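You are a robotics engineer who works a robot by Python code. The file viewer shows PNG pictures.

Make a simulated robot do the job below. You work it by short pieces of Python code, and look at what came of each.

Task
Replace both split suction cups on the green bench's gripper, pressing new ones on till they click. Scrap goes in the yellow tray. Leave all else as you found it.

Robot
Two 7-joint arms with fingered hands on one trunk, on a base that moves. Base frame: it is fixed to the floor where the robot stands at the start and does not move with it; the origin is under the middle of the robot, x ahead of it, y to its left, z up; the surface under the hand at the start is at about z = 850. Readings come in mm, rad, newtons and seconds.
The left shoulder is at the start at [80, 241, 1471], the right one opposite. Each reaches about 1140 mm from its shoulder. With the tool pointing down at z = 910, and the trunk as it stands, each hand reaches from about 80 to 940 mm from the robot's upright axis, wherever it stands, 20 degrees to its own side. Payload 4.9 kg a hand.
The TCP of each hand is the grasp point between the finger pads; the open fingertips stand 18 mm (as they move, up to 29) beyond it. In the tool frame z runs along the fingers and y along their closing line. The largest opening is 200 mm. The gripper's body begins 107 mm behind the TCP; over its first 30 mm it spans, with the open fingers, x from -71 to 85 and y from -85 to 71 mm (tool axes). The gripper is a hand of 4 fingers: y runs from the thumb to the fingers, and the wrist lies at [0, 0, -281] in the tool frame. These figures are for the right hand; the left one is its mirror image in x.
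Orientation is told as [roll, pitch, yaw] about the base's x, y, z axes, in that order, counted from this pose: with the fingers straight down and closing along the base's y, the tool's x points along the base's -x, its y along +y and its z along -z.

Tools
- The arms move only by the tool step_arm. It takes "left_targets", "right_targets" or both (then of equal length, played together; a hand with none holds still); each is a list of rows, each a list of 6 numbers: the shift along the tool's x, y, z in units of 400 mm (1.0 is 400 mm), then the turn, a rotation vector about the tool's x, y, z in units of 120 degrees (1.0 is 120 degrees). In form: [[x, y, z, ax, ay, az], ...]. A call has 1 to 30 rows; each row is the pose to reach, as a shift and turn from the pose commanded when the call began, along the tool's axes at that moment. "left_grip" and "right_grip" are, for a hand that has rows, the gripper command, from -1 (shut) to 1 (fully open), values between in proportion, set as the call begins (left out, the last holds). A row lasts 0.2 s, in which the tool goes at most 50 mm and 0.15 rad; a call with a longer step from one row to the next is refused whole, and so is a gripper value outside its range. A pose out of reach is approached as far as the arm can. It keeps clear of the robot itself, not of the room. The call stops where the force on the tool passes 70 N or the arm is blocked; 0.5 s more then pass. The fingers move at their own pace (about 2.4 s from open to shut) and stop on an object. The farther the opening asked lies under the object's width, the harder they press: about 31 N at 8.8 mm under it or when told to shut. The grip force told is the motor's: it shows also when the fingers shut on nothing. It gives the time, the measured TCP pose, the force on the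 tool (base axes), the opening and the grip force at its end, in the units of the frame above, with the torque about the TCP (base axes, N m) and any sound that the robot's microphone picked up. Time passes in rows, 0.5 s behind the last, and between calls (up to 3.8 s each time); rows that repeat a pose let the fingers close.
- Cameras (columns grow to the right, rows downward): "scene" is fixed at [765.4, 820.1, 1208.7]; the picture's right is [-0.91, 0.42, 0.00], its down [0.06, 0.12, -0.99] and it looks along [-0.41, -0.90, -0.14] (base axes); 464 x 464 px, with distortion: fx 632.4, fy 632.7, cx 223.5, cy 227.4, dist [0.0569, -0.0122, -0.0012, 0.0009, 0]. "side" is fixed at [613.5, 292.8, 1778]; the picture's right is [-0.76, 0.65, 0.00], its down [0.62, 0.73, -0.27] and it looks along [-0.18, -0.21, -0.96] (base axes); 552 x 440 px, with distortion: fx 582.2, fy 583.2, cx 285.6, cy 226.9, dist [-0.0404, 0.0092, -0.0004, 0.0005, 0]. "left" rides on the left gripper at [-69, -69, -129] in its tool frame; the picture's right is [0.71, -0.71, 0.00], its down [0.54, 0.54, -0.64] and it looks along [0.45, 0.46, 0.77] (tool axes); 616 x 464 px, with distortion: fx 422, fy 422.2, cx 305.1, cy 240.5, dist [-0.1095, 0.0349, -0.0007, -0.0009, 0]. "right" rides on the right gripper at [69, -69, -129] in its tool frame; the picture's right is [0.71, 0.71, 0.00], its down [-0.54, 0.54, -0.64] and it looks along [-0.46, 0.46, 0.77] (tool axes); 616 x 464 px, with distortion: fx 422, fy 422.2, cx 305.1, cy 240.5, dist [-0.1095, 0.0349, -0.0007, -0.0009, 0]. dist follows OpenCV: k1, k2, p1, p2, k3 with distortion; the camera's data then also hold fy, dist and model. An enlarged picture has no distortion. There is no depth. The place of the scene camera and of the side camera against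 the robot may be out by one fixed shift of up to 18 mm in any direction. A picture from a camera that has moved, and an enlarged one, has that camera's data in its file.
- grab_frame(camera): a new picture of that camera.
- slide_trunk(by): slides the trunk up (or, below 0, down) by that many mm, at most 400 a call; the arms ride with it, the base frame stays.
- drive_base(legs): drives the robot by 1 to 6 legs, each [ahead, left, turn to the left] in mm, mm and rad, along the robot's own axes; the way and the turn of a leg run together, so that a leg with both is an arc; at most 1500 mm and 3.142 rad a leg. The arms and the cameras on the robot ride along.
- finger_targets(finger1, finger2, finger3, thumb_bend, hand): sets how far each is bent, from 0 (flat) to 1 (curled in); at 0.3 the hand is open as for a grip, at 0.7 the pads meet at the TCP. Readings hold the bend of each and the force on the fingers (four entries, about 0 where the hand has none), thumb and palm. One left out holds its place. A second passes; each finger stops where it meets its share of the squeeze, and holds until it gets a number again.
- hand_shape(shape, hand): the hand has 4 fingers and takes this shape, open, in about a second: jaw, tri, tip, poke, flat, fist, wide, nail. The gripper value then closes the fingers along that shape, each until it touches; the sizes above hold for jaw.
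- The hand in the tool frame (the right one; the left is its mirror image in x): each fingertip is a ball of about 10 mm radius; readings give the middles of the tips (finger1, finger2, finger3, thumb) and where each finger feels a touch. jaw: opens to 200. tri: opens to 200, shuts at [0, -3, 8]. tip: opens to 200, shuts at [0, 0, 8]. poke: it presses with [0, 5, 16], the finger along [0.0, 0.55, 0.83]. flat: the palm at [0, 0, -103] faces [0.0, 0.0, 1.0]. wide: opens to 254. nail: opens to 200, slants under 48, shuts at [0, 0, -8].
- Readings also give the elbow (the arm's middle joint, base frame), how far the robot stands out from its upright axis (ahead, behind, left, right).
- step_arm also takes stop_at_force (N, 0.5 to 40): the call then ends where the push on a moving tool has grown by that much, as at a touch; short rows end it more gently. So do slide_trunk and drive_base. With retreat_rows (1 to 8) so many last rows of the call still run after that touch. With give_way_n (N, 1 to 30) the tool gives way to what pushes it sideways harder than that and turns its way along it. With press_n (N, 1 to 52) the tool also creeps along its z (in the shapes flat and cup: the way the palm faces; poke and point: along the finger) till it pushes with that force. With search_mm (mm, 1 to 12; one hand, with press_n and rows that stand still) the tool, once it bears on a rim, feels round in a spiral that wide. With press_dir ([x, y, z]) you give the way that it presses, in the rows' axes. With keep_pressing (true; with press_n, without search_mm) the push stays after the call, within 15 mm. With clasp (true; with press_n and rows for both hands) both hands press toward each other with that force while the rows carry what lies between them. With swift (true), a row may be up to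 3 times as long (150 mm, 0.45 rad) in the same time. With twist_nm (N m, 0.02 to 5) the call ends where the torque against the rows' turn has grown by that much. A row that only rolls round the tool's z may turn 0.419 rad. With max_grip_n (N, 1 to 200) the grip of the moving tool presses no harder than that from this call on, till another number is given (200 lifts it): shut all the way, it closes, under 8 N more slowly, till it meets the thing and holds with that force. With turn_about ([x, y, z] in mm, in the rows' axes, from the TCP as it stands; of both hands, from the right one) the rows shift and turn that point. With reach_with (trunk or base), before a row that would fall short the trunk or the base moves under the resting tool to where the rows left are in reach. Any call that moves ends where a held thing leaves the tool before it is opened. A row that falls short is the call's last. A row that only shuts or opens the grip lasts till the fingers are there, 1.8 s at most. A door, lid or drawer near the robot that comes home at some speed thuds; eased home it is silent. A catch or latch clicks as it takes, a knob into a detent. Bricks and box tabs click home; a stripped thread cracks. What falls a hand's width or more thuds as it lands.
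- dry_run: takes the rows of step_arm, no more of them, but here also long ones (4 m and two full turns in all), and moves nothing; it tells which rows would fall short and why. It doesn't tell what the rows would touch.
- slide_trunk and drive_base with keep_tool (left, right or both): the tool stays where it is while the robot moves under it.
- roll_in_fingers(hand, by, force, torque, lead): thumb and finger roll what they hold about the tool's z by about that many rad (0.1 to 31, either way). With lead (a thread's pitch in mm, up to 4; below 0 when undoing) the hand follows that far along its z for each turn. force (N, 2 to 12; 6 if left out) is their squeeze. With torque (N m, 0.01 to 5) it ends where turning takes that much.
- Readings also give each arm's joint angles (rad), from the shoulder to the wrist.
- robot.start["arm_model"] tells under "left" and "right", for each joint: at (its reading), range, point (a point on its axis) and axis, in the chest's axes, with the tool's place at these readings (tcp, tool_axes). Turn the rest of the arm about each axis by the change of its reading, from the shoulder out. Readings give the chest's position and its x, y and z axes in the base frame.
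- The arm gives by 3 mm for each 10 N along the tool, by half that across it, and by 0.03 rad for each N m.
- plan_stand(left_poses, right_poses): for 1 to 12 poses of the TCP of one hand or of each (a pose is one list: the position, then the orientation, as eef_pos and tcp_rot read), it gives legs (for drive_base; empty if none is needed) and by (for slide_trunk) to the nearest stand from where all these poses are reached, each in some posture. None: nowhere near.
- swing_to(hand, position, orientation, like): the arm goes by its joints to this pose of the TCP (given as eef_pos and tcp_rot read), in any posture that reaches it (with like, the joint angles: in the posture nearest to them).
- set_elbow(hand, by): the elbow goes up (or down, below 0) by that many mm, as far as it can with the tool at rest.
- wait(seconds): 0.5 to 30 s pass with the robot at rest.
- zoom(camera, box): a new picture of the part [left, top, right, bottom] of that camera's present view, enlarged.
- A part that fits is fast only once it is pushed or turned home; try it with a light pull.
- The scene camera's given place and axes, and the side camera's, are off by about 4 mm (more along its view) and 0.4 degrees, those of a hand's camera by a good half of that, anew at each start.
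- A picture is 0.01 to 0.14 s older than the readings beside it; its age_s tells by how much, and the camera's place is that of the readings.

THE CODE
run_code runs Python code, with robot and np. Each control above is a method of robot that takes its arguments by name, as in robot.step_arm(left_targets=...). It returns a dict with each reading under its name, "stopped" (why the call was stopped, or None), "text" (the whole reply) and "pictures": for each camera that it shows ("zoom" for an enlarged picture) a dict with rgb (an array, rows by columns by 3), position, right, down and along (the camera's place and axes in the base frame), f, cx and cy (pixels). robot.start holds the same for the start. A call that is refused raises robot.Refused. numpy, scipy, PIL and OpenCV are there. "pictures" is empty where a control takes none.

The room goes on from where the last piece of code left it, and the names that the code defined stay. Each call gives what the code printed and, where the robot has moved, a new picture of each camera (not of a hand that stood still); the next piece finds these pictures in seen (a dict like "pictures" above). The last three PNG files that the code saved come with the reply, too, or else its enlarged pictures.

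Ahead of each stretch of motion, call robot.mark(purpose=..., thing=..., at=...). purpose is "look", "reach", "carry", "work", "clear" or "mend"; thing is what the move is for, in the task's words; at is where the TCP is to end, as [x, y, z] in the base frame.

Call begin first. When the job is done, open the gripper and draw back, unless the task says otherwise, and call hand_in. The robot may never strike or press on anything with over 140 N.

Request:
begin()

```text
The code runs in /workdir/runs/start0.
time_s: 0.0
left_eef_pos: [436.4, 394.1, 1185.4]
left_tcp_rot: [-0.001, 0.002, -0.001]
left_contact_force: [0.4, 0.0, 0.8]
left_ft_torque: [0.0, 0.01, 0.0]
left_opening: 200.1
left_finger_force: 0.0
left_shape: jaw
left_bend: [0.3, 0.3, 0.3, 0.3]
left_finger forces: [0.0, 0.1, 0.0, 0.0, 0.0, 0.1]
left_fingertips: [[-110.3, 0.3, 8.7], [1.2, 110.4, 8.3], [110.7, 0.3, 8.0], [0.6, -110.1, 8.6]]
left_joint angles: [-1.651, -1.155, 1.772, 2.419, 1.426, -2.007, 2.424]
left_elbow: [152.6, 647.8, 1298.0]
right_eef_pos: [586.8, -23.9, 1226.4]
right_tcp_rot: [-0.003, 0.001, 0.001]
right_contact_force: [-0.4, 0.3, -0.3]
right_ft_torque: [0.01, 0.03, 0.01]
right_opening: 199.9
right_finger_force: 0.0
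right_shape: jaw
right_bend: [0.3, 0.3, 0.3, 0.3]
right_finger forces: [0.0, 0.1, 0.0, 0.0, 0.0, 0.1]
right_fingertips: [[108.3, -0.7, 8.6], [-0.1, 108.8, 8.3], [-109.0, 0.2, 8.3], [0.3, -109.9, 7.9]]
right_joint angles: [0.45, 1.237, -1.215, 1.965, 1.372, -2.012, -0.161]
right_elbow: [480.5, -392.3, 1341.9]
trunk travel left (down, up): [-489.0, 351.0]
robot x, y, heading: [3.8, -1.2, -0.001]
stands out: [707.0, 300.0, 743.0, 472.0]
chest position: [6.6, 2.6, 1471.3]
chest axes: [[1.0, 0.0, -0.0039], [0.0, 1.0, -0.0015], [0.0039, 0.0015, 1.0]]
at 0 s; pictures: scene, right, left, side
```

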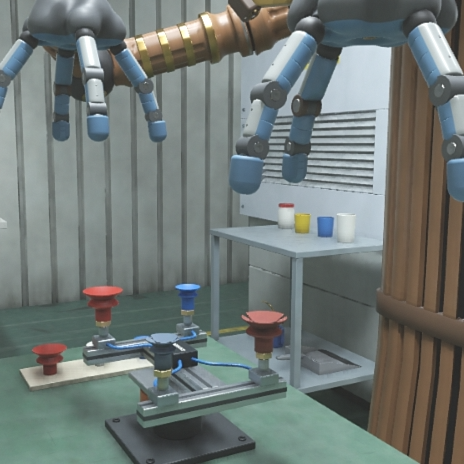

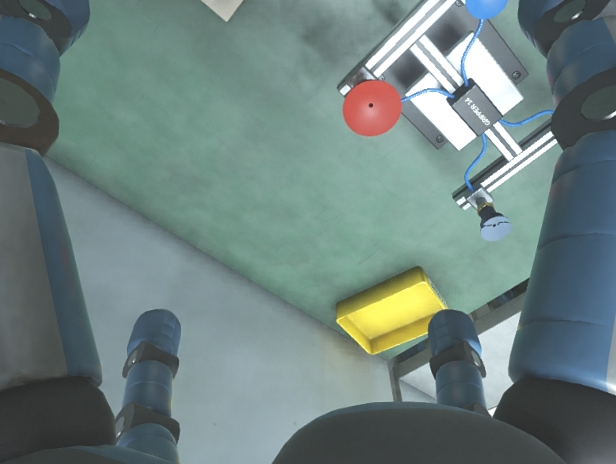

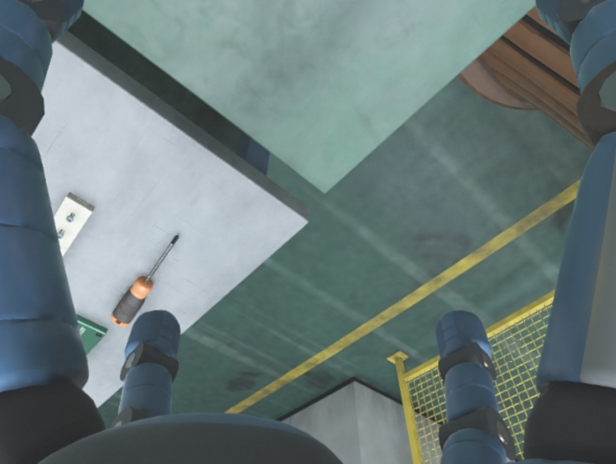

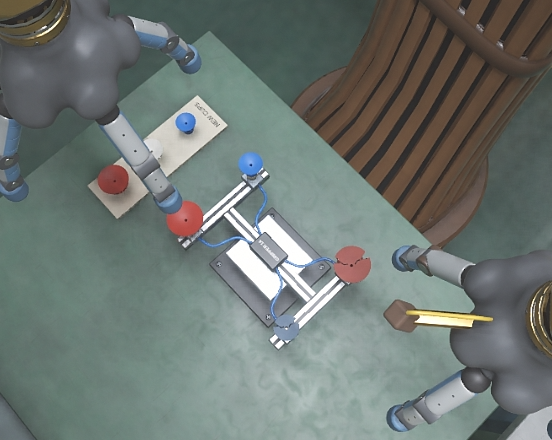

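```python
from PIL import Image
import cv2
print(robot.start.keys())
for k,v in robot.start['pictures'].items():
    print(k,{a:(b if a!='rgb' else b.shape) for a,b in v.items()})
z=robot.zoom(camera='side',box=[230,220,400,370]); 
z=robot.zoom(camera='side',box=[80,80,240,240]); 
z=robot.zoom(camera='scene',box=[0,260,310,464]); 
print({a:(b if a!='rgb' else b.shape) for a,b in z['pictures']['zoom'].items()})
```

```text
dict_keys(['stopped', 'text', 'time_s', 'left_eef_pos', 'left_tcp_rot', 'left_contact_force', 'left_ft_torque', 'left_opening', 'left_finger_force', 'left_shape', 'left_bend', 'left_finger forces', 'left_fingertips', 'left_joint angles', 'left_elbow', 'right_eef_pos', 'right_tcp_rot', 'right_contact_force', 'right_ft_torque', 'right_opening', 'right_finger_force', 'right_shape', 'right_bend', 'right_finger forces', 'right_fingertips', 'right_joint angles', 'right_elbow', 'trunk travel left (down, up)', 'robot x, y, heading', 'stands out', 'chest position', 'chest axes', 'pictures', 'arm_model'])
scene {'position': array([ 765.4,  820.1, 1208.7]), 'right': array([-0.909 ,  0.4167,  0.    ]), 'down': array([ 0.0571,  0.1246, -0.9906]), 'along': array([-0.4128, -0.9005, -0.1371]), 'f': 632.4, 'cx': 223.5, 'cy': 227.4, 'fy': 632.7, 'dist': array([ 0.0569, -0.0122, -0.0012,  0.0009,  0.    ]), 'model': 'radial', 'age_s': 0.037, 'rgb': (464, 464, 3)}
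right {'position': array([ 518.8,  -93.1, 1355.2]), 'right': array([-7.074e-01,  7.068e-01, -5.000e-04]), 'down': array([0.5425, 0.5434, 0.6406]), 'along': array([ 0.4529,  0.453 , -0.7679]), 'f': 422.0, 'cx': 305.1, 'cy': 240.5, 'fy': 422.2, 'dist': array([-0.1095,  0.0349, -0.0007, -0.0009,  0.    ]), 'model': 'radial', 'age_s': 0.052, 'rgb': (464, 616, 3)}
left {'position': array([ 507.5,  324.6, 1315.3]), 'right': array([-0.7071, -0.7071,  0.0016]), 'down': array([-0.5404,  0.542 ,  0.6436]), 'along': array([-0.4558,  0.4542, -0.7654]), 'f': 422.0, 'cx': 305.1, 'cy': 240.5, 'fy': 422.2, 'dist': array([-0.1095,  0.0349, -0.0007, -0.0009,  0.    ]), 'model': 'radial', 'age_s': 0.035, 'rgb': (464, 616, 3)}
side {'position': array([ 613.5,  292.8, 1778. ]), 'right': array([-0.7638,  0.6454,  0.    ]), 'down': array([ 0.6206,  0.7345, -0.2746]), 'along': array([-0.1772, -0.2098, -0.9616]), 'f': 582.2, 'cx': 285.6, 'cy': 226.9, 'fy': 583.2, 'dist': array([-0.0404,  0.0092, -0.0004,  0.0005,  0.    ]), 'model': 'radial', 'age_s': 0.046, 'rgb': (440, 552, 3)}
{'position': array([ 765.4,  820.1, 1208.7]), 'right': array([-0.909 ,  0.4167,  0.    ]), 'down': array([ 0.0571,  0.1246, -0.9906]), 'along': array([-0.4128, -0.9005, -0.1371]), 'f': 951.0, 'cx': 334.0, 'cy': 103.9, 'age_s': 0.037, 'rgb': (464, 464, 3)}
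at 0 s; pictures: 002_zoom.png, 003_zoom.png, 004_zoom.png
```

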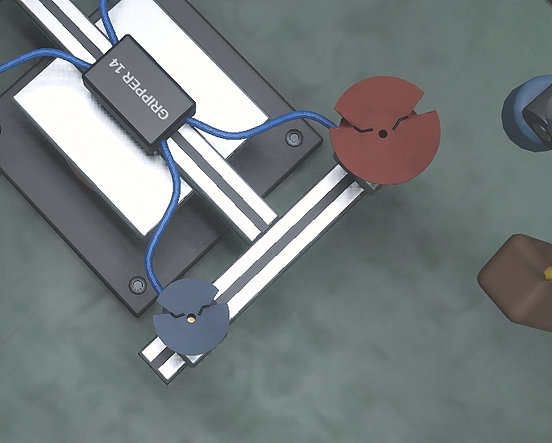

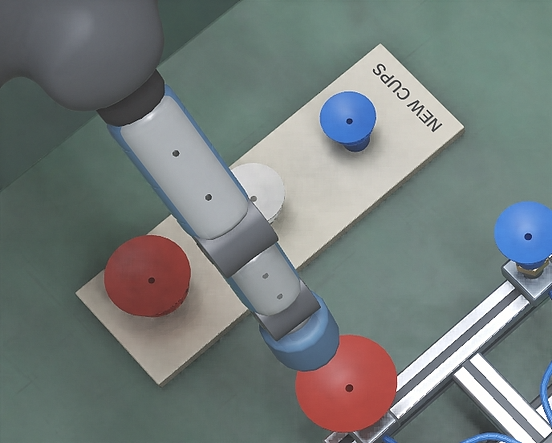

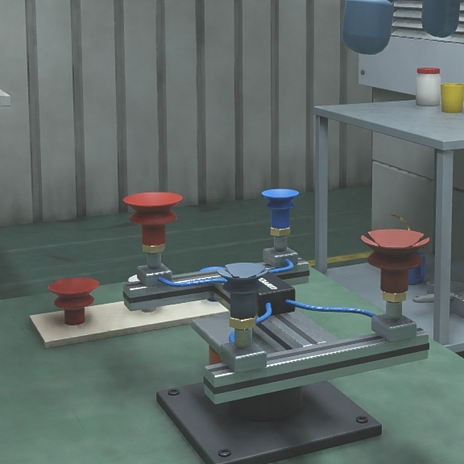

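```python
Z={}
def zoom(cam,box,name=None):
    p=robot.zoom(camera=cam,box=box)['pictures']['zoom']
    if name: Z[name]=p
    return p
zoom('scene',[225,300,305,380],'s_red')
zoom('scene',[125,325,205,405],'s_blue')
zoom('scene',[15,280,125,390],'s_new')
```

```text
at 0 s; pictures: 005_zoom.png, 006_zoom.png, 007_zoom.png
```

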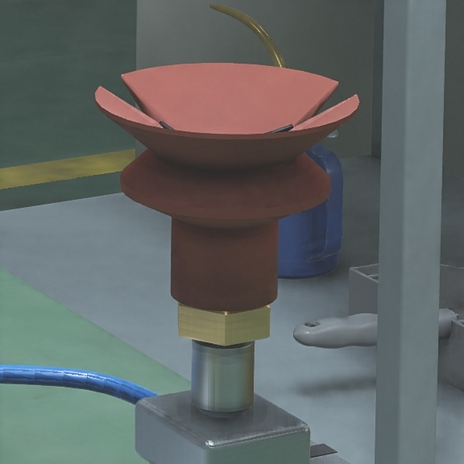

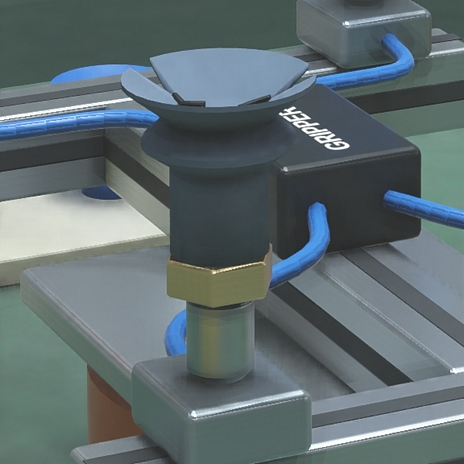

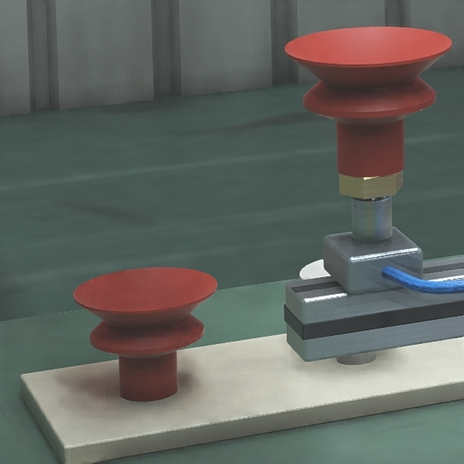

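```python
zoom('scene',[150,275,230,355],'s_blue_good')
zoom('right',[440,160,540,260],'r_blue')
zoom('right',[320,240,480,380],'r_tray')
```

```text
at 0 s; pictures: 008_zoom.png, 009_zoom.png, 010_zoom.png
```

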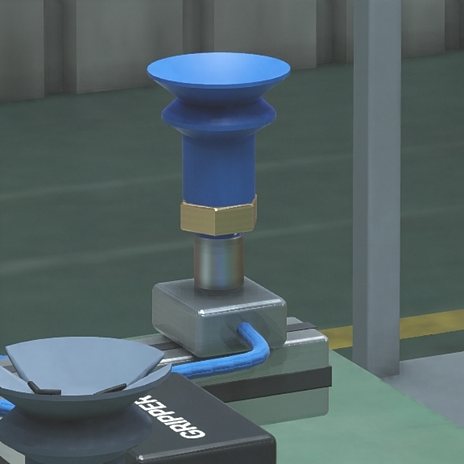

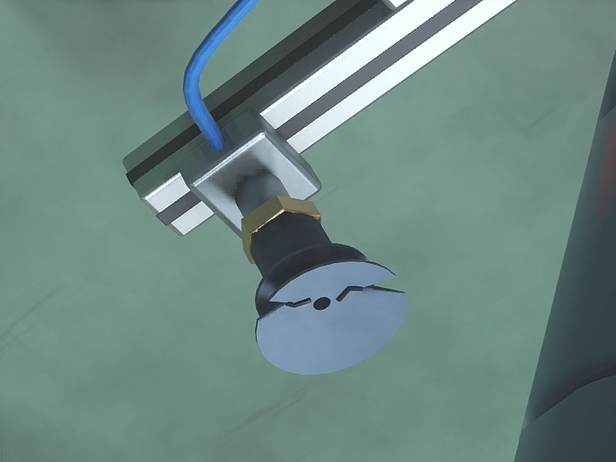

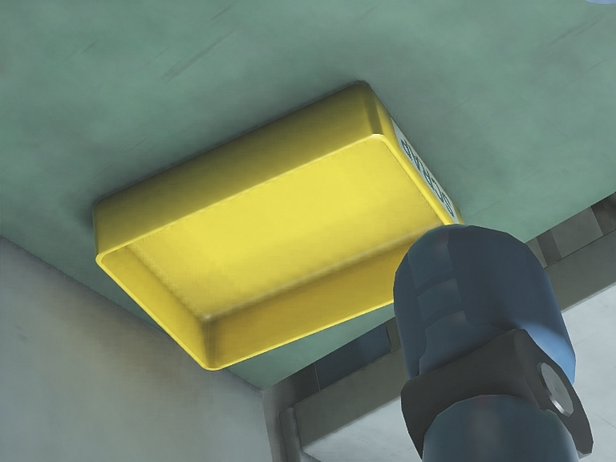

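```python
def ray(p,u,v):
    f=p['f']; fy=p.get('fy',f)
    if 'dist' in p:
        K=np.array([[f,0,p['cx']],[0,fy,p['cy']],[0,0,1.]])
        x,y=cv2.undistortPointsIter(np.array([[[u,v]]],float),K,np.array(p['dist'],float),None,None,(3,100,1e-9))[0,0]
    else:
        x=(u-p['cx'])/f; y=(v-p['cy'])/fy
    d=x*np.array(p['right'])+y*np.array(p['down'])+np.array(p['along'])
    return np.array(p['position'],float),d/np.linalg.norm(d)
def proj(p,X):
    X=np.atleast_2d(np.array(X,float))-np.array(p['position'])
    z=X@np.array(p['along']); x=X@np.array(p['right'])/z; y=X@np.array(p['down'])/z
    if 'dist' in p:
        k1,k2,p1,p2,k3=p['dist']; r2=x*x+y*y; s=1+k1*r2+k2*r2**2+k3*r2**3
        x,y=x*s+2*p1*x*y+p2*(r2+2*x*x), y*s+p1*(r2+2*y*y)+2*p2*x*y
    return np.c_[p['f']*x+p['cx'],p.get('fy',p['f'])*y+p['cy']]
def atz(p,u,v,z):
    o,d=ray(p,u,v); return o+d*(z-o[2])/d[2]
def tri(rs):
    A=np.zeros((3,3));b=np.zeros(3)
    for o,d in rs:
        M=np.eye(3)-np.outer(d,d);A+=M;b+=M@o
    X=np.linalg.solve(A,b)
    return X,[np.linalg.norm(np.cross(X-o,d)) for o,d in rs]
np.set_printoptions(precision=2,suppress=True)
zoom('side',[312,230,392,300],'d_red')
zoom('side',[246,295,326,365],'d_blue')
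zoom('right',[325,60,425,150],'r_redgood')
```

```text
at 0 s; pictures: 011_zoom.png, 012_zoom.png, 013_zoom.png
```

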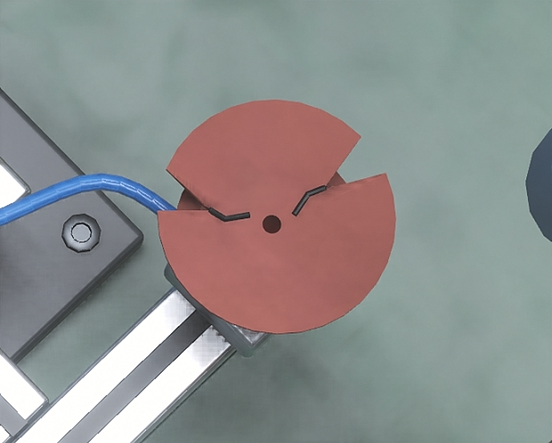

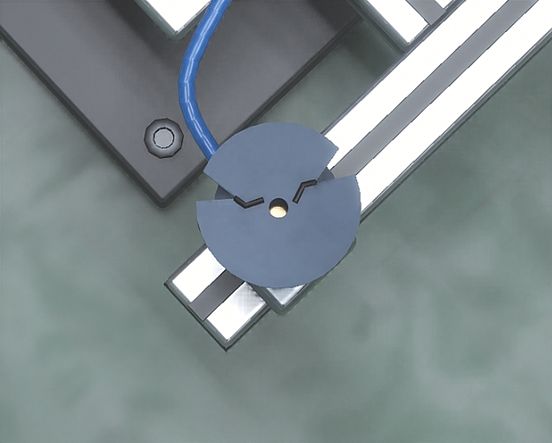

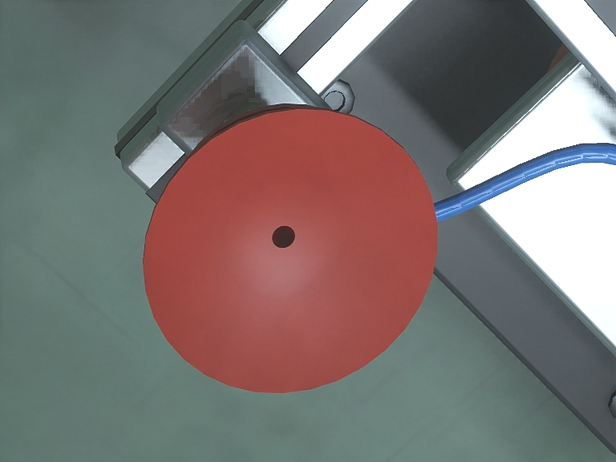

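```python
zoom('side',[78,150,158,220],'d_newred')
zoom('side',[150,90,230,160],'d_newblue')
zoom('side',[160,140,280,255],'d_good')
```

```text
at 0 s; pictures: 014_zoom.png, 015_zoom.png, 016_zoom.png
```

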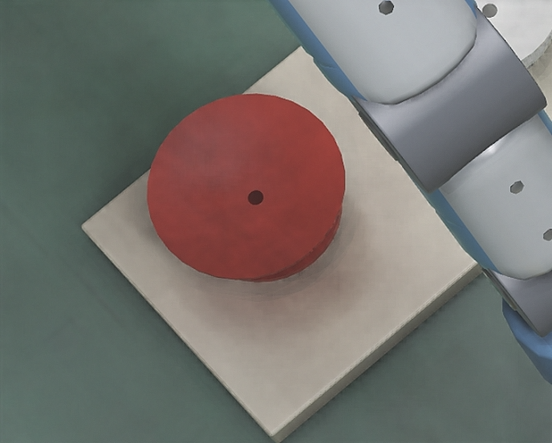

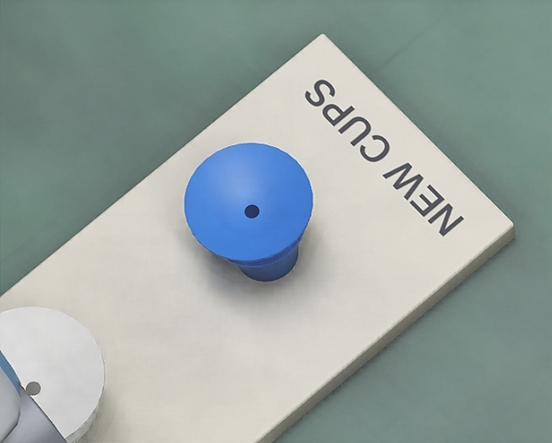

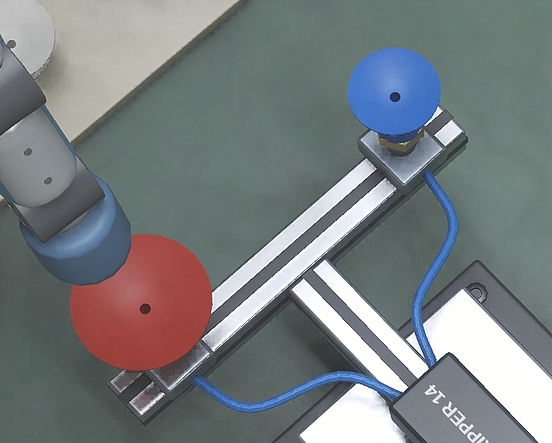

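```python
obs={
'oldred':[('s_red',227,99),('d_red',277,216.5)],
'oldblue':[('s_blue',219,82),('d_blue',278.5,205),('r_blue',331,317)],
'goodred':[('s_new',368,45),('d_good',141,302),('r_redgood',290.5,251)],
'goodblue':[('s_blue_good',219,69.5),('d_good',394,91)],
'newred':[('s_new',145,289),('d_newred',246,186)],
'boardc1':[('s_new',21,375),('d_newred',82,227)],
}
import itertools
for k,o in obs.items():
    X,e=tri([ray(Z[n],u,v) for n,u,v in o]); print(k,X,np.array(e))
    if len(o)>2:
        for pr in itertools.combinations(o,2):
            X,e=tri([ray(Z[n],u,v) for n,u,v in pr]); print('   ',[p[0] for p in pr],X,np.array(e))
for n,(u1,v1,u2,v2),X in [('d_red',(159,216,395,216),'oldred'),('d_blue',(196.5,205,360.5,205),'oldblue'),('d_newred',(148,186,345,186),'newred')]:
    Xc,_=tri([ray(Z[nn],u,v) for nn,u,v in obs[X]])
    print(X,np.linalg.norm(atz(Z[n],u1,v1,Xc[2])-atz(Z[n],u2,v2,Xc[2])))
p=robot.start['pictures']['right']
for uv in [(336,319),(371,354),(421,272),(449,305)]:
    print(atz(p,*uv,890))
print(robot.start['arm_model'])
```

```text
oldred [ 440.18  222.87 1015.35] [1.95 1.95]
oldblue [ 563.31  233.93 1013.44] [3.49 4.86 4.54]
    ['s_blue', 'd_blue'] [ 560.85  229.74 1008.37] [1.6 1.6]
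    ['s_blue', 'r_blue'] [ 566.38  240.43 1012.1 ] [0.16 0.16]
    ['d_blue', 'r_blue'] [ 562.71  230.91 1022.45] [2.44 2.44]
goodred [ 574.26   36.52 1022.05] [4.67 6.55 5.39]
    ['s_new', 'd_good'] [ 572.24   27.76 1015.45] [1.74 1.74]
    ['s_new', 'r_redgood'] [ 577.01   43.16 1019.27] [0.72 0.72]
    ['d_good', 'r_redgood'] [ 572.45   35.86 1038.09] [0.66 0.66]
goodblue [ 451.02   20.2  1006.82] [2.04 2.04]
newred [ 614.69 -143.76  891.26] [2.04 2.04]
boardc1 [ 654.98 -181.8   852.05] [1.98 1.98]
oldred 49.90906814838398
oldblue 33.82165945157044
newred 50.68804746720124
[879.19 342.19 890.  ]
[901.63 465.07 890.  ]
[711.15 352.85 890.  ]
[721.95 451.33 890.  ]
{'left': {'at': [-1.65161, -1.15628, 1.77238, 2.4192, 1.42541, -2.00661, 2.42479], 'range': [[-1.8675, 1.8675], [-1.15192, 2.16421], [-2.56563, 2.56563], [0.03491, 2.56563], [-2.86234, 2.86234], [-2.00713, 2.00713], [-3.00197, 3.00197]], 'point': [[73.9, 238.5, 111.1], [74.3, 238.7, 0.8], [84.5, 361.2, -53.0], [148.7, 647.0, -170.8], [259.6, 581.6, -119.9], [426.1, 389.6, -0.7], [426.5, 389.7, -70.7]], 'axis': [[-0.0039, -0.0015, 1.0], [-0.9967, 0.0807, -0.0037], [-0.0754, -0.9129, 0.4011], [0.1711, -0.4082, -0.8967], [-0.5929, 0.6842, -0.4246], [-0.7538, -0.6571, -0.0063], [-0.0065, -0.0021, 1.0]], 'slides': [False, False, False, False, False, False, False], 'tcp': [427.9, 390.2, -281.5], 'tool_axes': [[-1.0, -0.0002, -0.0065], [-0.0002, 1.0, 0.0021], [0.0065, 0.0021, -1.0]]}, 'right': {'at': [0.44942, 1.23814, -1.21562, 1.96489, 1.37253, -2.01306, -0.16109], 'range': [[-1.8675, 1.8675], [-1.15192, 2.16421], [-2.56563, 2.56563], [0.03491, 2.56563], [-2.86234, 2.86234], [-2.00713, 2.00713], [-3.00197, 3.00197]], 'point': [[73.9, -243.3, 110.4], [74.3, -243.2, 0.1], [188.7, -298.2, -43.4], [476.7, -393.7, -131.0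], [536.1, -279.0, -81.2], [576.0, -28.8, 39.7], [576.4, -28.7, -30.3]], 'axis': [[0.0039, 0.0015, -1.0], [-0.4344, -0.9007, -0.003], [0.8526, -0.4102, -0.3238], [0.1212, -0.4476, 0.886], [0.142, 0.8912, 0.4308], [0.987, -0.1604, 0.0063], [0.0067, 0.0019, -1.0]], 'slides': [False, False, False, False, False, False, False], 'tcp': [577.8, -28.3, -241.0], 'tool_axes': [[-1.0, 0.0, -0.0067], [-0.0001, 1.0, 0.0019], [0.0067, 0.0019, -1.0]]}}
at 0 s; pictures: none, as the robot has not moved
```

```python
from scipy.spatial.transform import Rotation as Rot
R0=np.diag([-1.,1,-1])
def toolR(rpy): return Rot.from_euler('xyz',rpy).as_matrix()@R0
def tips(r,h):
    R=toolR(r[h+'_tcp_rot']); return np.array(r[h+'_eef_pos'])+np.array(r[h+'_fingertips'])@R.T
S=robot.start
for h in ['left','right']:
    T=tips(S,h); print(h,T)
    for c in ['scene','side']: print(c,proj(S['pictures'][c],T))
zoom('scene',[40,50,180,190],'s_rtips')
zoom('scene',[215,110,325,220],'s_ltips')
zoom('side',[360,230,500,440],'d_ltips')
```

```text
left [[ 546.68  394.28 1176.48]
 [ 435.29  504.49 1176.99]
 [ 325.68  394.5  1177.62]
 [ 435.67  283.99 1176.91]]
scene [[251.79 182.87]
 [476.95 187.03]
 [473.1  174.12]
 [301.09 172.33]]
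side [[404.12 428.76]
 [562.9  440.54]
 [557.16 284.91]
 [409.31 272.81]]
right [[ 478.49  -24.73 1217.91]
 [ 586.78   84.87 1217.77]
 [ 695.79  -23.62 1217.99]
 [ 586.6  -133.82 1218.83]]
scene [[157.66 132.94]
 [ 99.13 131.59]
 [ -9.94 131.41]
 [ 63.26 132.4 ]]
side [[191.75  76.13]
 [172.96 211.56]
 [ 24.47 199.85]
 [ 53.14  65.49]]
at 0 s; pictures: 017_zoom.png, 018_zoom.png, 019_zoom.png
```

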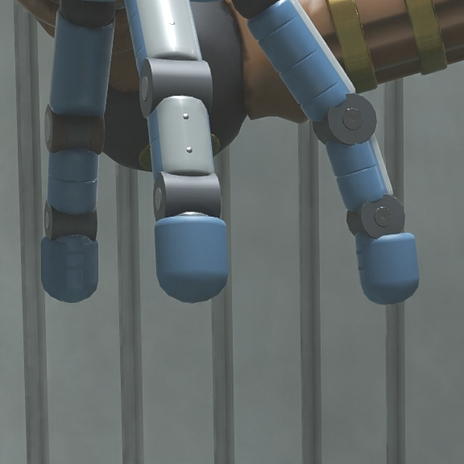

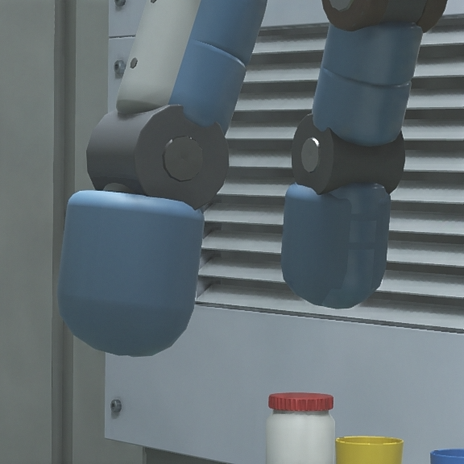

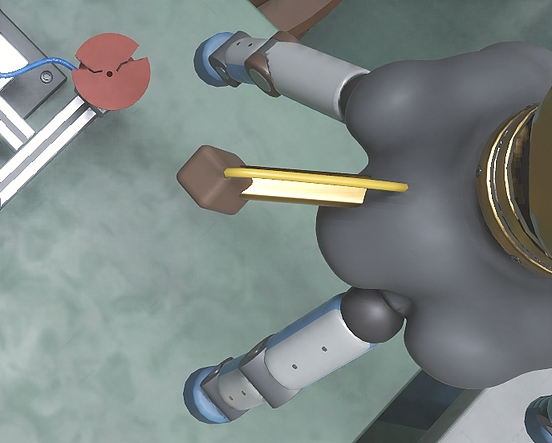

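```python
zoom('right',[410,40,550,160],'r_plate')
zoom('side',[200,200,340,335],'d_plate')
zoom('scene',[95,350,295,464],'s_plate')
```

```text
at 0 s; pictures: 020_zoom.png, 021_zoom.png, 022_zoom.png
```

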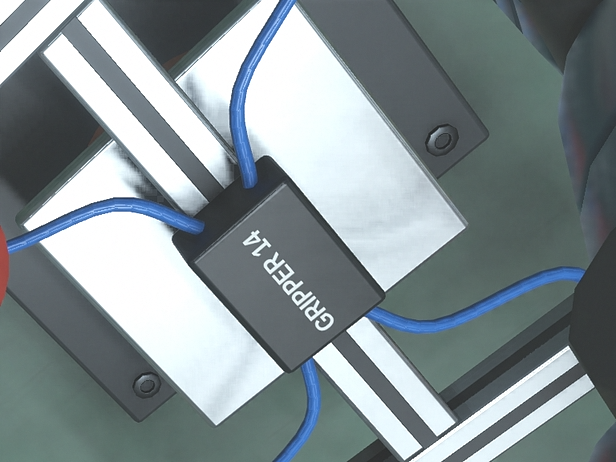

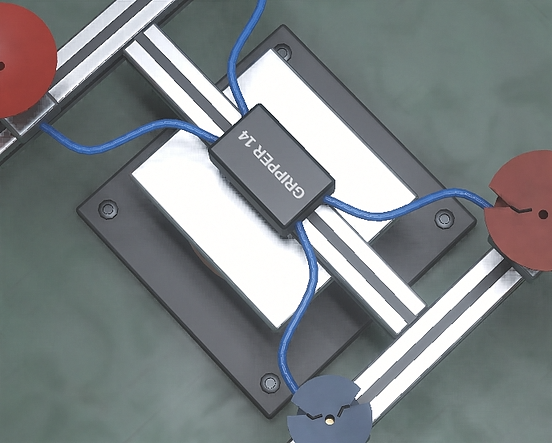

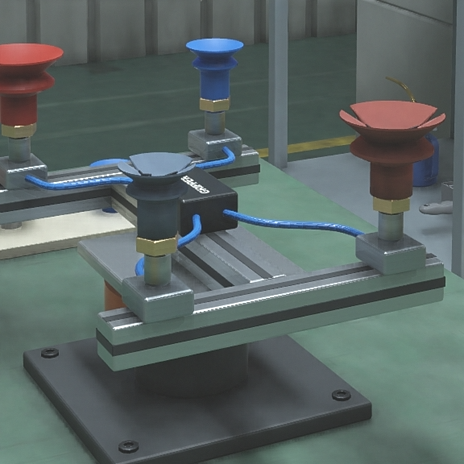

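```python
from scipy.optimize import least_squares
obs.update({
'boltA':[('r_plate',440.5,140),('d_plate',444.5,218),('s_plate',341,394)],
'boltB':[('r_plate',146.5,385),('d_plate',270,383),('s_plate',129,445)],
'boltC':[('r_redgood',337,97),('d_plate',108,209),('s_plate',49.5,352)],
'holeblue':[('r_blue',322,303.5),('d_blue',278.5,207.5)],
'holegoodred':[('r_redgood',283.5,237),('d_good',145.5,309)],
'plateC1':[('r_plate',217,425),('d_plate',278,329)],
'plateC2':[('r_plate',466,227),('d_plate',416,199)],
})
TL=tips(S,'left');TR=tips(S,'right')
known=[('s_rtips',390,281.5,TR[0]),('s_rtips',192.5,275,TR[1]),('s_rtips',70,281.5,TR[3]),('s_ltips',127,300,TL[0]),('s_ltips',334,266,TL[3]),('d_ltips',220,60,TL[3]),('d_ltips',211,396,TL[0])]
def adj(p,dt,dr):
    q=dict(p); Rm=Rot.from_rotvec(dr).as_matrix()
    q['position']=np.array(p['position'])+dt
    for k in ['right','down','along']: q[k]=Rm@np.array(p[k])
    return q
def fit(obs):
    names=list(obs)
    X0=[tri([ray(Z[n],u,v) for n,u,v in obs[k]])[0] for k in names]
    def cam(x,n):
        i={'s':0,'d':1,'r':2}[n[0]]
        return adj(Z[n],x[3+6*i:6+6*i]+(x[:3] if i<2 else 0),x[6+6*i:9+6*i])
    def res(x):
        r=list(x[:3]/10)
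        for i,(a,b) in enumerate([(2.5,.004),(2.5,.004),(1.5,.0025)]):
            r+=list(x[3+6*i:6+6*i]/a)+list(x[6+6*i:9+6*i]/b)
        for j,k in enumerate(names):
            X=x[21+3*j:24+3*j]
            for n,u,v in obs[k]:
                c=cam(x,n); r+=list((proj(c,X)[0]-[u,v])*np.linalg.norm(X-c['position'])/c['f']/0.4)
        for n,u,v,X in known:
            c=cam(x,n); r+=list((proj(c,X)[0]-[u,v])*np.linalg.norm(X-c['position'])/c['f']/1.2)
        return np.array(r)
    s=least_squares(res,np.r_[np.zeros(21),np.ravel(X0)],x_scale='jac')
    return s,names,cam
s,names,camf=fit(obs)
CX=s.x[:21].copy()
print(CX[:3],CX[3:].reshape(3,6)*[1,1,1,57.3,57.3,57.3],s.cost)
P={k:s.x[21+3*j:24+3*j] for j,k in enumerate(names)}
for k in P: print(k,P[k])
print(s.fun[-14:])
def fix(p,c):
    i={'scene':0,'side':1}[c]
    return adj(p,CX[3+6*i:6+6*i]+CX[:3],CX[6+6*i:9+6*i])
```

```text
[ 2.17 10.06 -5.18] [[-0.36  0.31  1.17 -0.34  0.33 -0.1 ]
 [ 0.49  0.32 -1.5   0.19 -0.1  -0.01]
 [-1.36  0.17  2.09  0.   -0.04  0.31]] 25.072983864745996
oldred [ 444.66  237.61 1018.3 ]
oldblue [ 563.99  244.07 1010.84]
goodred [ 575.05   44.87 1019.09]
goodblue [ 455.69   38.29 1011.49]
newred [ 616.92 -122.55  898.21]
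boardc1 [ 656.51 -159.76  859.78]
boltA [449.64 195.13 862.43]
boltB [564.64 201.69 862.79]
boltC [570.85  86.45 862.84]
holeblue [ 564.17  243.94 1005.66]
holegoodred [ 575.32   45.3  1011.03]
plateC1 [550.39 192.51 924.57]
plateC2 [464.64 187.49 924.63]
[-3.   -0.35 -0.9  -0.22  1.1  -0.83  0.9   0.38  1.46 -0.11  0.84  1.35
  0.12 -1.99]
at 0 s; pictures: none, as the robot has not moved
```

```python
c=camf(s.x,'d_newblue'); P['newblue']=atz(c,248.5,202,890.6); print(P['newblue'],np.linalg.norm(atz(c,184,202,890.6)-atz(c,313.5,202,890.6)))
print('white',atz(c,33,380,894))
print('board',[atz(c,*uv,859.5) for uv in [(323,34),(513,225)]], [atz(camf(s.x,'d_newred'),*uv,859.5) for uv in [(82,227),(274,437)]])
c=camf(s.x,'r_tray')
print([atz(c,*uv,850) for uv in [(94,208),(363,82)]])
for z in [880,890,900]:
    print(z,[atz(c,*uv,z) for uv in [(95,260),(380,132),(210,372)]])
p=S['pictures']['right']
print('bench',[atz(p,*uv,850) for uv in [(50,158),(387,359),(528,280)]])
p=S['pictures']['left']
print('bench',[atz(p,*uv,850) for uv in [(325,192),(535,8),(90,20)]])
p=fix(S['pictures']['side'],'side')
print('bench',[atz(p,*uv,850) for uv in [(211,32),(430,250),(20,160)]])
for h,poses in [('left',[[444.7,237.6,1018,0,0,0],[564,244,1011,0,0,0],[800,400,900,0,0,0]]),('right',[[444.7,237.6,1018,0,0,0],[564,244,1011,0,0,0],[617,-122,898,0,0,0],[490,-130,890,0,0,0]])]:
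    print(robot.plan_stand(**{h+'_poses':poses})['text'])
```

```text
[ 465.73 -130.94  890.6 ] 34.08614645940045
white [ 539.57 -125.23  894.  ]
board [array([ 413.7 , -173.33,  859.5 ]), array([409.63, -94.41, 859.5 ])] [array([ 656.55, -159.92,  859.5 ]), array([651.71, -80.35, 859.5 ])]
[array([882.24, 354.36, 850.  ]), array([718.57, 379.54, 850.  ])]
880 [array([888.82, 360.01, 880.  ]), array([720.5 , 386.24, 880.  ]), array([909.38, 485.64, 880.  ])]
890 [array([881.04, 350.52, 890.  ]), array([716.24, 376.2 , 890.  ]), array([901.17, 473.52, 890.  ])]
900 [array([873.26, 341.03, 900.  ]), array([711.99, 366.16, 900.  ]), array([892.95, 461.4 , 900.  ])]
bench [array([ 962.09, -150.55,  850.  ]), array([922.51, 550.99, 850.  ]), array([604.25, 544.54, 850.  ])]
bench [array([270.78, 523.3 , 850.  ]), array([283.29, 213.62, 850.  ]), array([599.12, 547.07, 850.  ])]
bench [array([ 314.16, -263.93,  850.  ]), array([293.65, 287.25, 850.  ]), array([ 719.27, -279.1 ,  850.  ])]
legs: [[75.0, 75.0, 0.0]]
by: 0.0
legs: []
by: -100.0
at 0 s; pictures: scene, side
```

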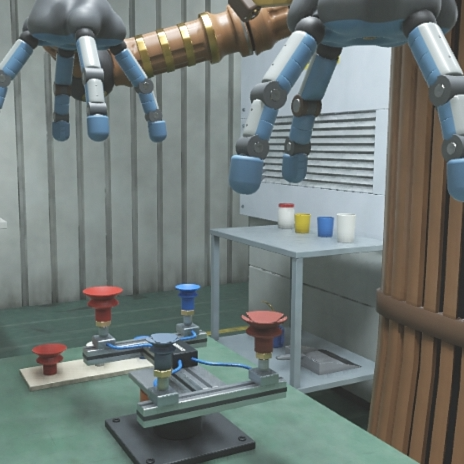

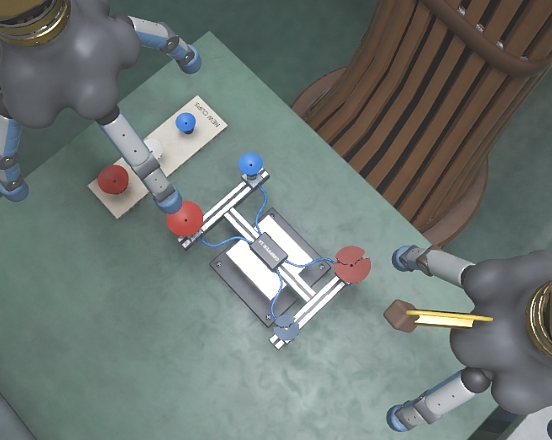

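```python
from scipy.spatial.transform import Slerp
from scipy.interpolate import PchipInterpolator
last=dict(S)
def pose(h): return np.array(last[h+'_eef_pos'],float), toolR(last[h+'_tcp_rot'])
def RY(yaw,pitch=0,roll=0): return toolR(np.radians([roll,pitch,yaw]))
def rows_from(h,poses):
    p0,Rr=pose(h)
    return [list(map(float,np.r_[Rr.T@(np.array(p)-p0)/400, Rot.from_matrix(Rr.T@R).as_rotvec()/np.radians(120)])) for p,R in poses]
def path(h,wps,step=38,astep=0.11,ease=True,n=None):
    p0,Rr=pose(h)
    ps=[p0]+[np.array(w[0],float) for w in wps]; Rs=[Rr]
    for w in wps: Rs.append(w[1] if w[1] is not None else Rs[-1])
    rv=np.array([Rot.from_matrix(R@Rr.T).as_rotvec() for R in Rs])
    d=[max(np.linalg.norm(ps[i+1]-ps[i])/step,np.linalg.norm(rv[i+1]-rv[i])/astep,1e-3) for i in range(len(wps))]
    t=np.r_[0,np.cumsum(d)]
    f=PchipInterpolator(t,np.c_[np.array(ps),rv])
    tt=np.linspace(0,t[-1],400); Q=f(tt)
    ds=np.maximum(np.linalg.norm(np.diff(Q[:,:3],axis=0),axis=1)/step,np.linalg.norm(np.diff(Q[:,3:],axis=0),axis=1)/astep)+1e-9
    L=np.r_[0,np.cumsum(ds)]
    if n is None: n=max(1,int(np.ceil(L[-1]+(1.6 if ease else 0))))
    w=np.ones(n)
    if ease and n>=4: w[0]=0.55; w[-1]=0.3; w[-2]=0.65
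    u=np.cumsum(w)/w.sum()*L[-1]
    Q=f(np.interp(u,L,tt))
    return [(q[:3],Rot.from_rotvec(q[3:]).as_matrix()@Rr) for q in Q]
def show(r,h):
    print('stopped:',r['stopped'],'| t',r.get('time_s'))
    for k in ['eef_pos','tcp_rot','contact_force','ft_torque','opening','finger_force','finger forces','fingertips','joint angles','elbow']:
        print(' ',k,r.get(h+'_'+k))
    for l in r['text'].split('\n'):
        if not l.startswith(('left_','right_','time_s','chest','stands','trunk travel')): print('  >',l)
def do(h,poses,grip=None,quiet=False,**kw):
    a={h+'_targets':rows_from(h,poses)}
    if grip is not None: a[h+'_grip']=grip
    r=robot.step_arm(**a,**kw); last.update(r)
    if not quiet: show(r,h)
    return r
def G(mm): return mm/100-1
def dry(h,poses):
    print(robot.dry_run(**{h+'_targets':rows_from(h,poses)})['text'])
dry('left',[([444.7,237.6,1080],RY(14)),([444.7,237.6,1018],RY(14)),([444.7,237.6,1080],RY(14)),([780,430,1000],RY(36)),([780,430,896],RY(36)),([564,244,1080],RY(14)),([564,244,1011],RY(14)),([840,424,1000],RY(36)),([840,424,890],RY(36))])
dry('right',[([617,-122,960],RY(-42)),([617,-122,898],RY(-42)),([617,-122,1100],RY(-42)),([444.7,237.6,1100],RY(-42)),([444.7,237.6,1018],RY(-42)),([466,-131,1100],RY(-42)),([466,-131,890],RY(-42)),([564,244,1100],RY(-42)),([564,244,1011],RY(-42))])
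```

```text
left hand would fall short: row 1, 2, 3, 4, 5, 6, 7, 8, 9 (row 1: joint 1, 6 at its end (1 is at the shoulder); short by 37.0 mm and 0.052 rad; another posture of the arm reaches the last pose; with reach_with the robot looks for a place from which the rows are in reach)
left fingertips at the last pose, as now bent (base frame): [[929.0, 488.0, 884.0], [775.0, 512.0, 883.0], [751.0, 358.0, 883.0], [905.0, 334.0, 883.0]]
every row is in reach
right fingertips at the last pose, as now bent (base frame): [[483.0, 316.0, 1004.0], [637.0, 324.0, 1004.0], [645.0, 170.0, 1004.0], [490.0, 161.0, 1003.0]]
at 0 s; pictures: scene, side
```

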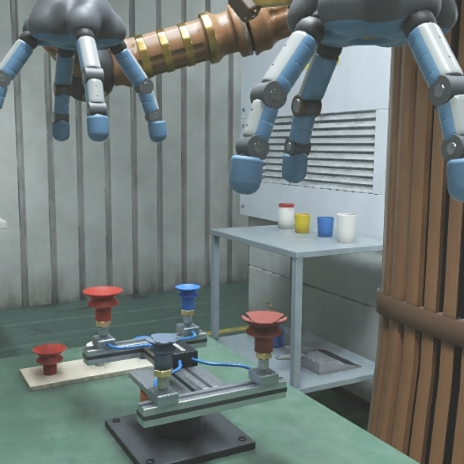

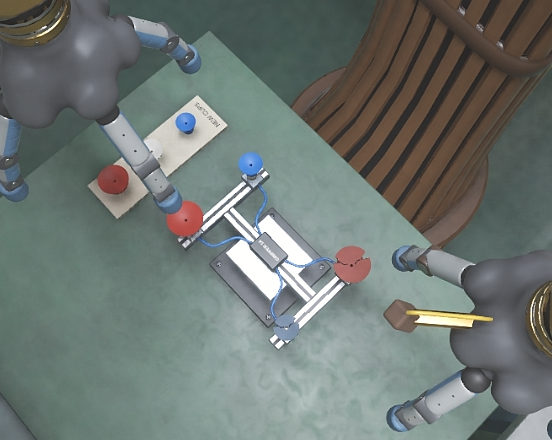

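```python
AM=S['arm_model']
def fk(h,q,chest=None,full=False):
    m=AM[h]; Rm=np.eye(3); t=np.zeros(3); pts=[]
    for i in range(7):
        a=np.array(m['axis'][i]); a=a/np.linalg.norm(a); p=np.array(m['point'][i])
        pts.append(Rm@p+t)
        Ri=Rot.from_rotvec(a*(q[i]-m['at'][i])).as_matrix()
        t=Rm@(p-Ri@p)+t; Rm=Rm@Ri
    C=np.array(S['chest axes']).T; c=np.array(last['chest position'] if chest is None else chest)
    P_=C@(Rm@np.array(m['tcp'])+t)+c; R_=C@Rm@np.array(m['tool_axes']).T
    if full: return P_,R_,np.array(pts)@C.T+c
    return P_,R_
print(fk('left',S['left_joint angles']),fk('right',S['right_joint angles']))
def ik(h,p,R,q0,chest=None,w=0.3):
    rg=np.array(AM[h]['range']); mid=rg.mean(1); half=(rg[:,1]-rg[:,0])/2
    def res(q):
        a,b=fk(h,q,chest)
        return np.r_[(a-p),Rot.from_matrix(b@R.T).as_rotvec()*500,w*3*((q-mid)/half)**4]
    s_=least_squares(res,np.clip(q0,rg[:,0]+1e-4,rg[:,1]-1e-4),bounds=(rg[:,0],rg[:,1]))
    return s_.x,np.linalg.norm(s_.fun[:6]),np.min(half-abs(s_.x-mid))
qL=np.array(S['left_joint angles']); qR=np.array(S['right_joint angles'])
for dz in [0,-100]:
  ch=np.array(S['chest position'])+[0,0,dz]
  for nm,q0 in [('cur',qL),('mirror',np.array([0.45,1.237,1.215,1.965,-1.372,-2.0,0.16])),('m2',np.array([0.3,0.5,1.215,1.965,1.372,-1.5,2.4]))]:
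    for p in [[444.7,237.6,1080],[444.7,237.6,1018],[564,244,1011],[780,430,896],[840,424,890]]:
        q,e,mg=ik('left',np.array(p),RY(14),q0,ch); print(dz,nm,p,q,round(e,1),round(mg,2),fk('left',q,ch,True)[2][3])
```

```text
(array([ 433.06,  392.21, 1187.18]), array([[-1.,  0.,  0.],
       [ 0.,  1., -0.],
       [-0., -0., -1.]])) (array([ 583.59,  -25.92, 1227.93]), array([[-1.,  0.,  0.],
       [ 0.,  1.,  0.],
       [-0.,  0., -1.]]))
0 cur [444.7, 237.6, 1080] [-1.87 -0.91  1.5   2.44  1.06 -2.01  2.89] 12.6 0.0 [ 223.19  565.45 1195.08]
0 cur [444.7, 237.6, 1018] [-1.82 -0.81  1.39  2.37  0.89 -1.98  2.79] 0.0 0.03 [ 198.94  540.92 1158.41]
0 cur [564, 244, 1011] [-1.87 -0.69  1.57  2.16  0.77 -1.96  2.51] 51.0 0.0 [ 203.56  500.92 1126.12]
0 cur [780, 430, 896] [-1.87 -0.91  1.57  1.6   0.9  -1.46  2.14] 138.3 0.0 [ 223.77  567.01 1197.22]
0 cur [840, 424, 890] [-1.87 -0.91  1.57  1.58  0.9  -1.4   2.12] 190.8 0.0 [ 223.75  566.96 1197.15]
0 mirror [444.7, 237.6, 1080] [-1.13  1.55  1.89  2.43 -1.31 -1.39  0.49] 0.0 0.14 [ 308.88 -144.88 1447.09]
0 mirror [444.7, 237.6, 1018] [-1.13  1.44  2.    2.37 -1.16 -1.37  0.5 ] 0.0 0.2 [ 304.61 -140.73 1395.89]
0 mirror [564, 244, 1011] [-0.99  1.41  1.89  2.06 -1.27 -1.37  0.69] 0.0 0.51 [ 356.28 -102.85 1385.24]
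0 mirror [780, 430, 896] [-0.3   1.15  1.62  1.07 -1.21 -1.34  0.99] 0.0 0.67 [ 482.62  162.35 1286.83]
0 mirror [840, 424, 890] [-0.12  1.14  1.47  0.7  -1.21 -1.31  1.21] 0.0 0.66 [ 491.85  232.61 1290.51]
0 m2 [444.7, 237.6, 1080] [-1.87 -0.91  1.5   2.44  1.06 -2.01  2.89] 12.6 0.0 [ 223.19  565.45 1195.08]
0 m2 [444.7, 237.6, 1018] [-1.82 -0.81  1.39  2.37  0.89 -1.98  2.79] 0.0 0.03 [ 198.94  540.92 1158.41]
0 m2 [564, 244, 1011] [-1.87 -0.69  1.57  2.16  0.77 -1.96  2.51] 51.0 0.0 [ 203.56  500.92 1126.12]
0 m2 [780, 430, 896] [-0.3   1.15  1.62  1.07 -1.21 -1.34  0.99] 0.0 0.67 [ 482.62  162.35 1286.83]
0 m2 [840, 424, 890] [-0.12  1.14  1.47  0.7  -1.21 -1.31  1.21] 0.0 0.66 [ 491.85  232.61 1290.52]
-100 cur [444.7, 237.6, 1080] [-1.87 -1.15  1.67  2.52  1.39 -1.92  3.  ] 45.4 0.0 [ 240.23  621.62 1193.48]
-100 cur [444.7, 237.6, 1018] [-1.87 -0.98  1.57  2.48  1.17 -2.01  2.93] 26.6 0.0 [ 228.73  583.23 1120.59]
-100 cur [564, 244, 1011] [-1.87 -1.09  1.57  2.27  1.18 -1.79  2.75] 80.1 0.0 [ 236.53  608.74 1165.38]
-100 cur [780, 430, 896] [-1.87 -1.1   1.57  1.7   1.09 -1.49  2.22] 137.2 0.0 [ 236.91  609.99 1167.91]
-100 cur [840, 424, 890] [-1.87 -1.09  1.57  1.67  1.08 -1.44  2.2 ] 188.8 0.0 [ 236.61  609.01 1165.92]
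-100 mirror [444.7, 237.6, 1080] [-1.15  1.66  1.64  2.47 -1.57 -1.45  0.5 ] 0.0 0.1 [ 300.66 -148.61 1408.54]
-100 mirror [444.7, 237.6, 1018] [-1.13  1.6   1.8   2.45 -1.41 -1.41  0.49] 0.0 0.12 [ 307.04 -146.72 1373.18]
-100 mirror [564, 244, 1011] [-0.99  1.57  1.76  2.13 -1.47 -1.41  0.67] 0.0 0.43 [ 360.06 -110.39 1362.5 ]
-100 mirror [780, 430, 896] [-0.35  1.33  1.69  1.23 -1.38 -1.38  0.9 ] 0.0 0.63 [ 502.82  133.18 1261.96]
-100 mirror [840, 424, 890] [-0.22  1.31  1.61  0.93 -1.38 -1.38  1.09] 0.0 0.62 [ 510.96  185.53 1254.69]
-100 m2 [444.7, 237.6, 1080] [-1.87 -1.15  1.67  2.52  1.39 -1.92  3.  ] 45.4 0.0 [ 240.23  621.62 1193.48]
-100 m2 [444.7, 237.6, 1018] [-1.87 -0.98  1.57  2.48  1.17 -2.01  2.93] 26.6 0.0 [ 228.73  583.23 1120.6 ]
-100 m2 [564, 244, 1011] [-1.87 -1.09  1.57  2.27  1.18 -1.79  2.75] 80.1 0.0 [ 236.52  608.73 1165.35]
-100 m2 [780, 430, 896] [-0.35  1.33  1.69  1.23 -1.38 -1.38  0.9 ] 0.0 0.63 [ 502.83  133.18 1261.97]
-100 m2 [840, 424, 890] [-0.22  1.31  1.61  0.93 -1.38 -1.38  1.09] 0.0 0.62 [ 510.96  185.53 1254.69]
at 0 s; pictures: none, as the robot has not moved
```

```python
qm=np.array([1.0,1.1,-1.3,2.3,1.3,-1.8,2.4])
for yaw in [14,-76]:
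  for p in [[444.7,237.6,1130],[444.7,237.6,1080],[444.7,237.6,1018],[564,244,1080],[564,244,1011],[780,430,896],[840,424,890]]:
    q,e,mg=ik('left',np.array(p),RY(yaw),qm); print(yaw,p,q,round(e,1),round(mg,2),fk('left',q,None,True)[2][3])
q1,e,mg=ik('left',np.array([444.7,237.6,1130]),RY(14),qm)
for t in np.linspace(0,1,11):
    p,R,pts=fk('left',qL+(q1-qL)*t,None,True); print(round(t,1),p,R[:,2],pts[3])
dry('left',[([444.7,237.6,1130],RY(14))])
dry('left',[([444.7,237.6,1018],RY(0))])
```

```text
14 [444.7, 237.6, 1130] [ 1.17  1.03 -1.51  2.45  1.25 -2.01  3.  ] 5.6 0.0 [ 269.52  579.66 1244.33]
14 [444.7, 237.6, 1080] [ 1.21  1.09 -1.69  2.43  1.16 -1.86  3.  ] 0.0 0.0 [ 259.44  594.74 1259.68]
14 [444.7, 237.6, 1018] [ 1.25  1.07 -1.85  2.37  1.03 -1.75  2.96] 0.0 0.04 [ 242.03  596.01 1248.15]
14 [564, 244, 1080] [ 1.03  1.36 -1.71  2.11  1.32 -1.57  2.92] 0.0 0.09 [ 341.22  593.74 1373.13]
14 [564, 244, 1011] [ 1.06  1.15 -1.73  2.06  1.13 -1.64  2.83] 0.0 0.17 [ 314.12  575.01 1281.99]
14 [780, 430, 896] [ 0.82  1.11 -1.55  1.07  1.15 -1.37  2.1 ] 0.0 0.63 [ 384.26  507.42 1274.44]
14 [840, 424, 890] [ 0.59  1.13 -1.42  0.7   1.17 -1.33  1.94] 0.0 0.66 [ 441.49  434.15 1285.84]
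-76 [444.7, 237.6, 1130] [ 1.12  1.61 -1.77  2.45  1.44 -1.42  1.59] 0.0 0.11 [ 313.69  625.2  1479.8 ]
-76 [444.7, 237.6, 1080] [ 1.11  1.54 -1.88  2.43  1.31 -1.39  1.59] 0.0 0.14 [ 316.12  622.92 1445.39]
-76 [444.7, 237.6, 1018] [ 1.11  1.43 -2.    2.37  1.16 -1.38  1.57] 0.0 0.2 [ 310.94  618.9  1393.06]
-76 [564, 244, 1080] [ 1.    1.52 -1.81  2.11  1.41 -1.39  1.38] 0.0 0.45 [ 356.67  594.38 1440.89]
-76 [564, 244, 1011] [ 1.    1.41 -1.89  2.06  1.27 -1.37  1.36] 0.0 0.51 [ 352.26  588.47 1384.93]
-76 [780, 430, 896] [ 0.82  1.15 -1.62  1.07  1.22 -1.34  0.55] 0.0 0.67 [ 388.34  511.65 1286.92]
-76 [840, 424, 890] [ 0.59  1.14 -1.47  0.7   1.21 -1.31  0.37] 0.0 0.66 [ 442.84  435.96 1290.42]
0.0 [ 433.06  392.21 1187.18] [ 0. -0. -1.] [ 154.37  649.16 1298.41]
0.1 [ 327.5   348.7  1074.23] [-0.24 -0.23 -0.94] [  49.55  599.32 1202.15]
0.2 [ 260.71  241.87 1023.89] [-0.34 -0.49 -0.8 ] [ -16.6   506.74 1122.57]
0.3 [ 252.    118.78 1034.59] [-0.35 -0.69 -0.64] [ -28.47  397.31 1064.78]
0.4 [ 288.51   20.56 1089.64] [-0.3  -0.81 -0.51] [  13.86  301.09 1031.43]
0.5 [ 342.56  -34.58 1162.46] [-0.24 -0.86 -0.46] [  95.35  243.28 1022.59]
0.6 [ 392.45  -49.24 1224.49] [-0.16 -0.85 -0.51] [ 191.33  237.68 1036.16]
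0.7 [ 431.43  -31.73 1253.64] [-0.06 -0.77 -0.63] [ 274.85  284.29 1068.69]
0.8 [ 460.48   17.9  1240.72] [ 0.04 -0.6  -0.8 ] [ 323.29  370.97 1116.34]
0.9 [ 473.02  108.01 1192.12] [ 0.08 -0.33 -0.94] [ 322.69  477.39 1175.72]
1.0 [ 446.57  240.95 1127.75] [ 0. -0. -1.] [ 269.52  579.66 1244.33]
left hand would fall short: row 1 (row 1: joint 1, 2 at its end (1 is at the shoulder); short by 51.0 mm and 0.087 rad; another posture of the arm reaches the last pose; with reach_with the robot looks for a place from which the rows are in reach)
left fingertips at the last pose, as now bent (base frame): [[551.0, 263.0, 1123.0], [418.0, 343.0, 1123.0], [338.0, 209.0, 1122.0], [471.0, 129.0, 1122.0]]
every row is in reach
left fingertips at the last pose, as now bent (base frame): [[555.0, 236.0, 1011.0], [444.0, 346.0, 1011.0], [335.0, 236.0, 1010.0], [445.0, 126.0, 1010.0]]
at 0 s; pictures: scene, side
```

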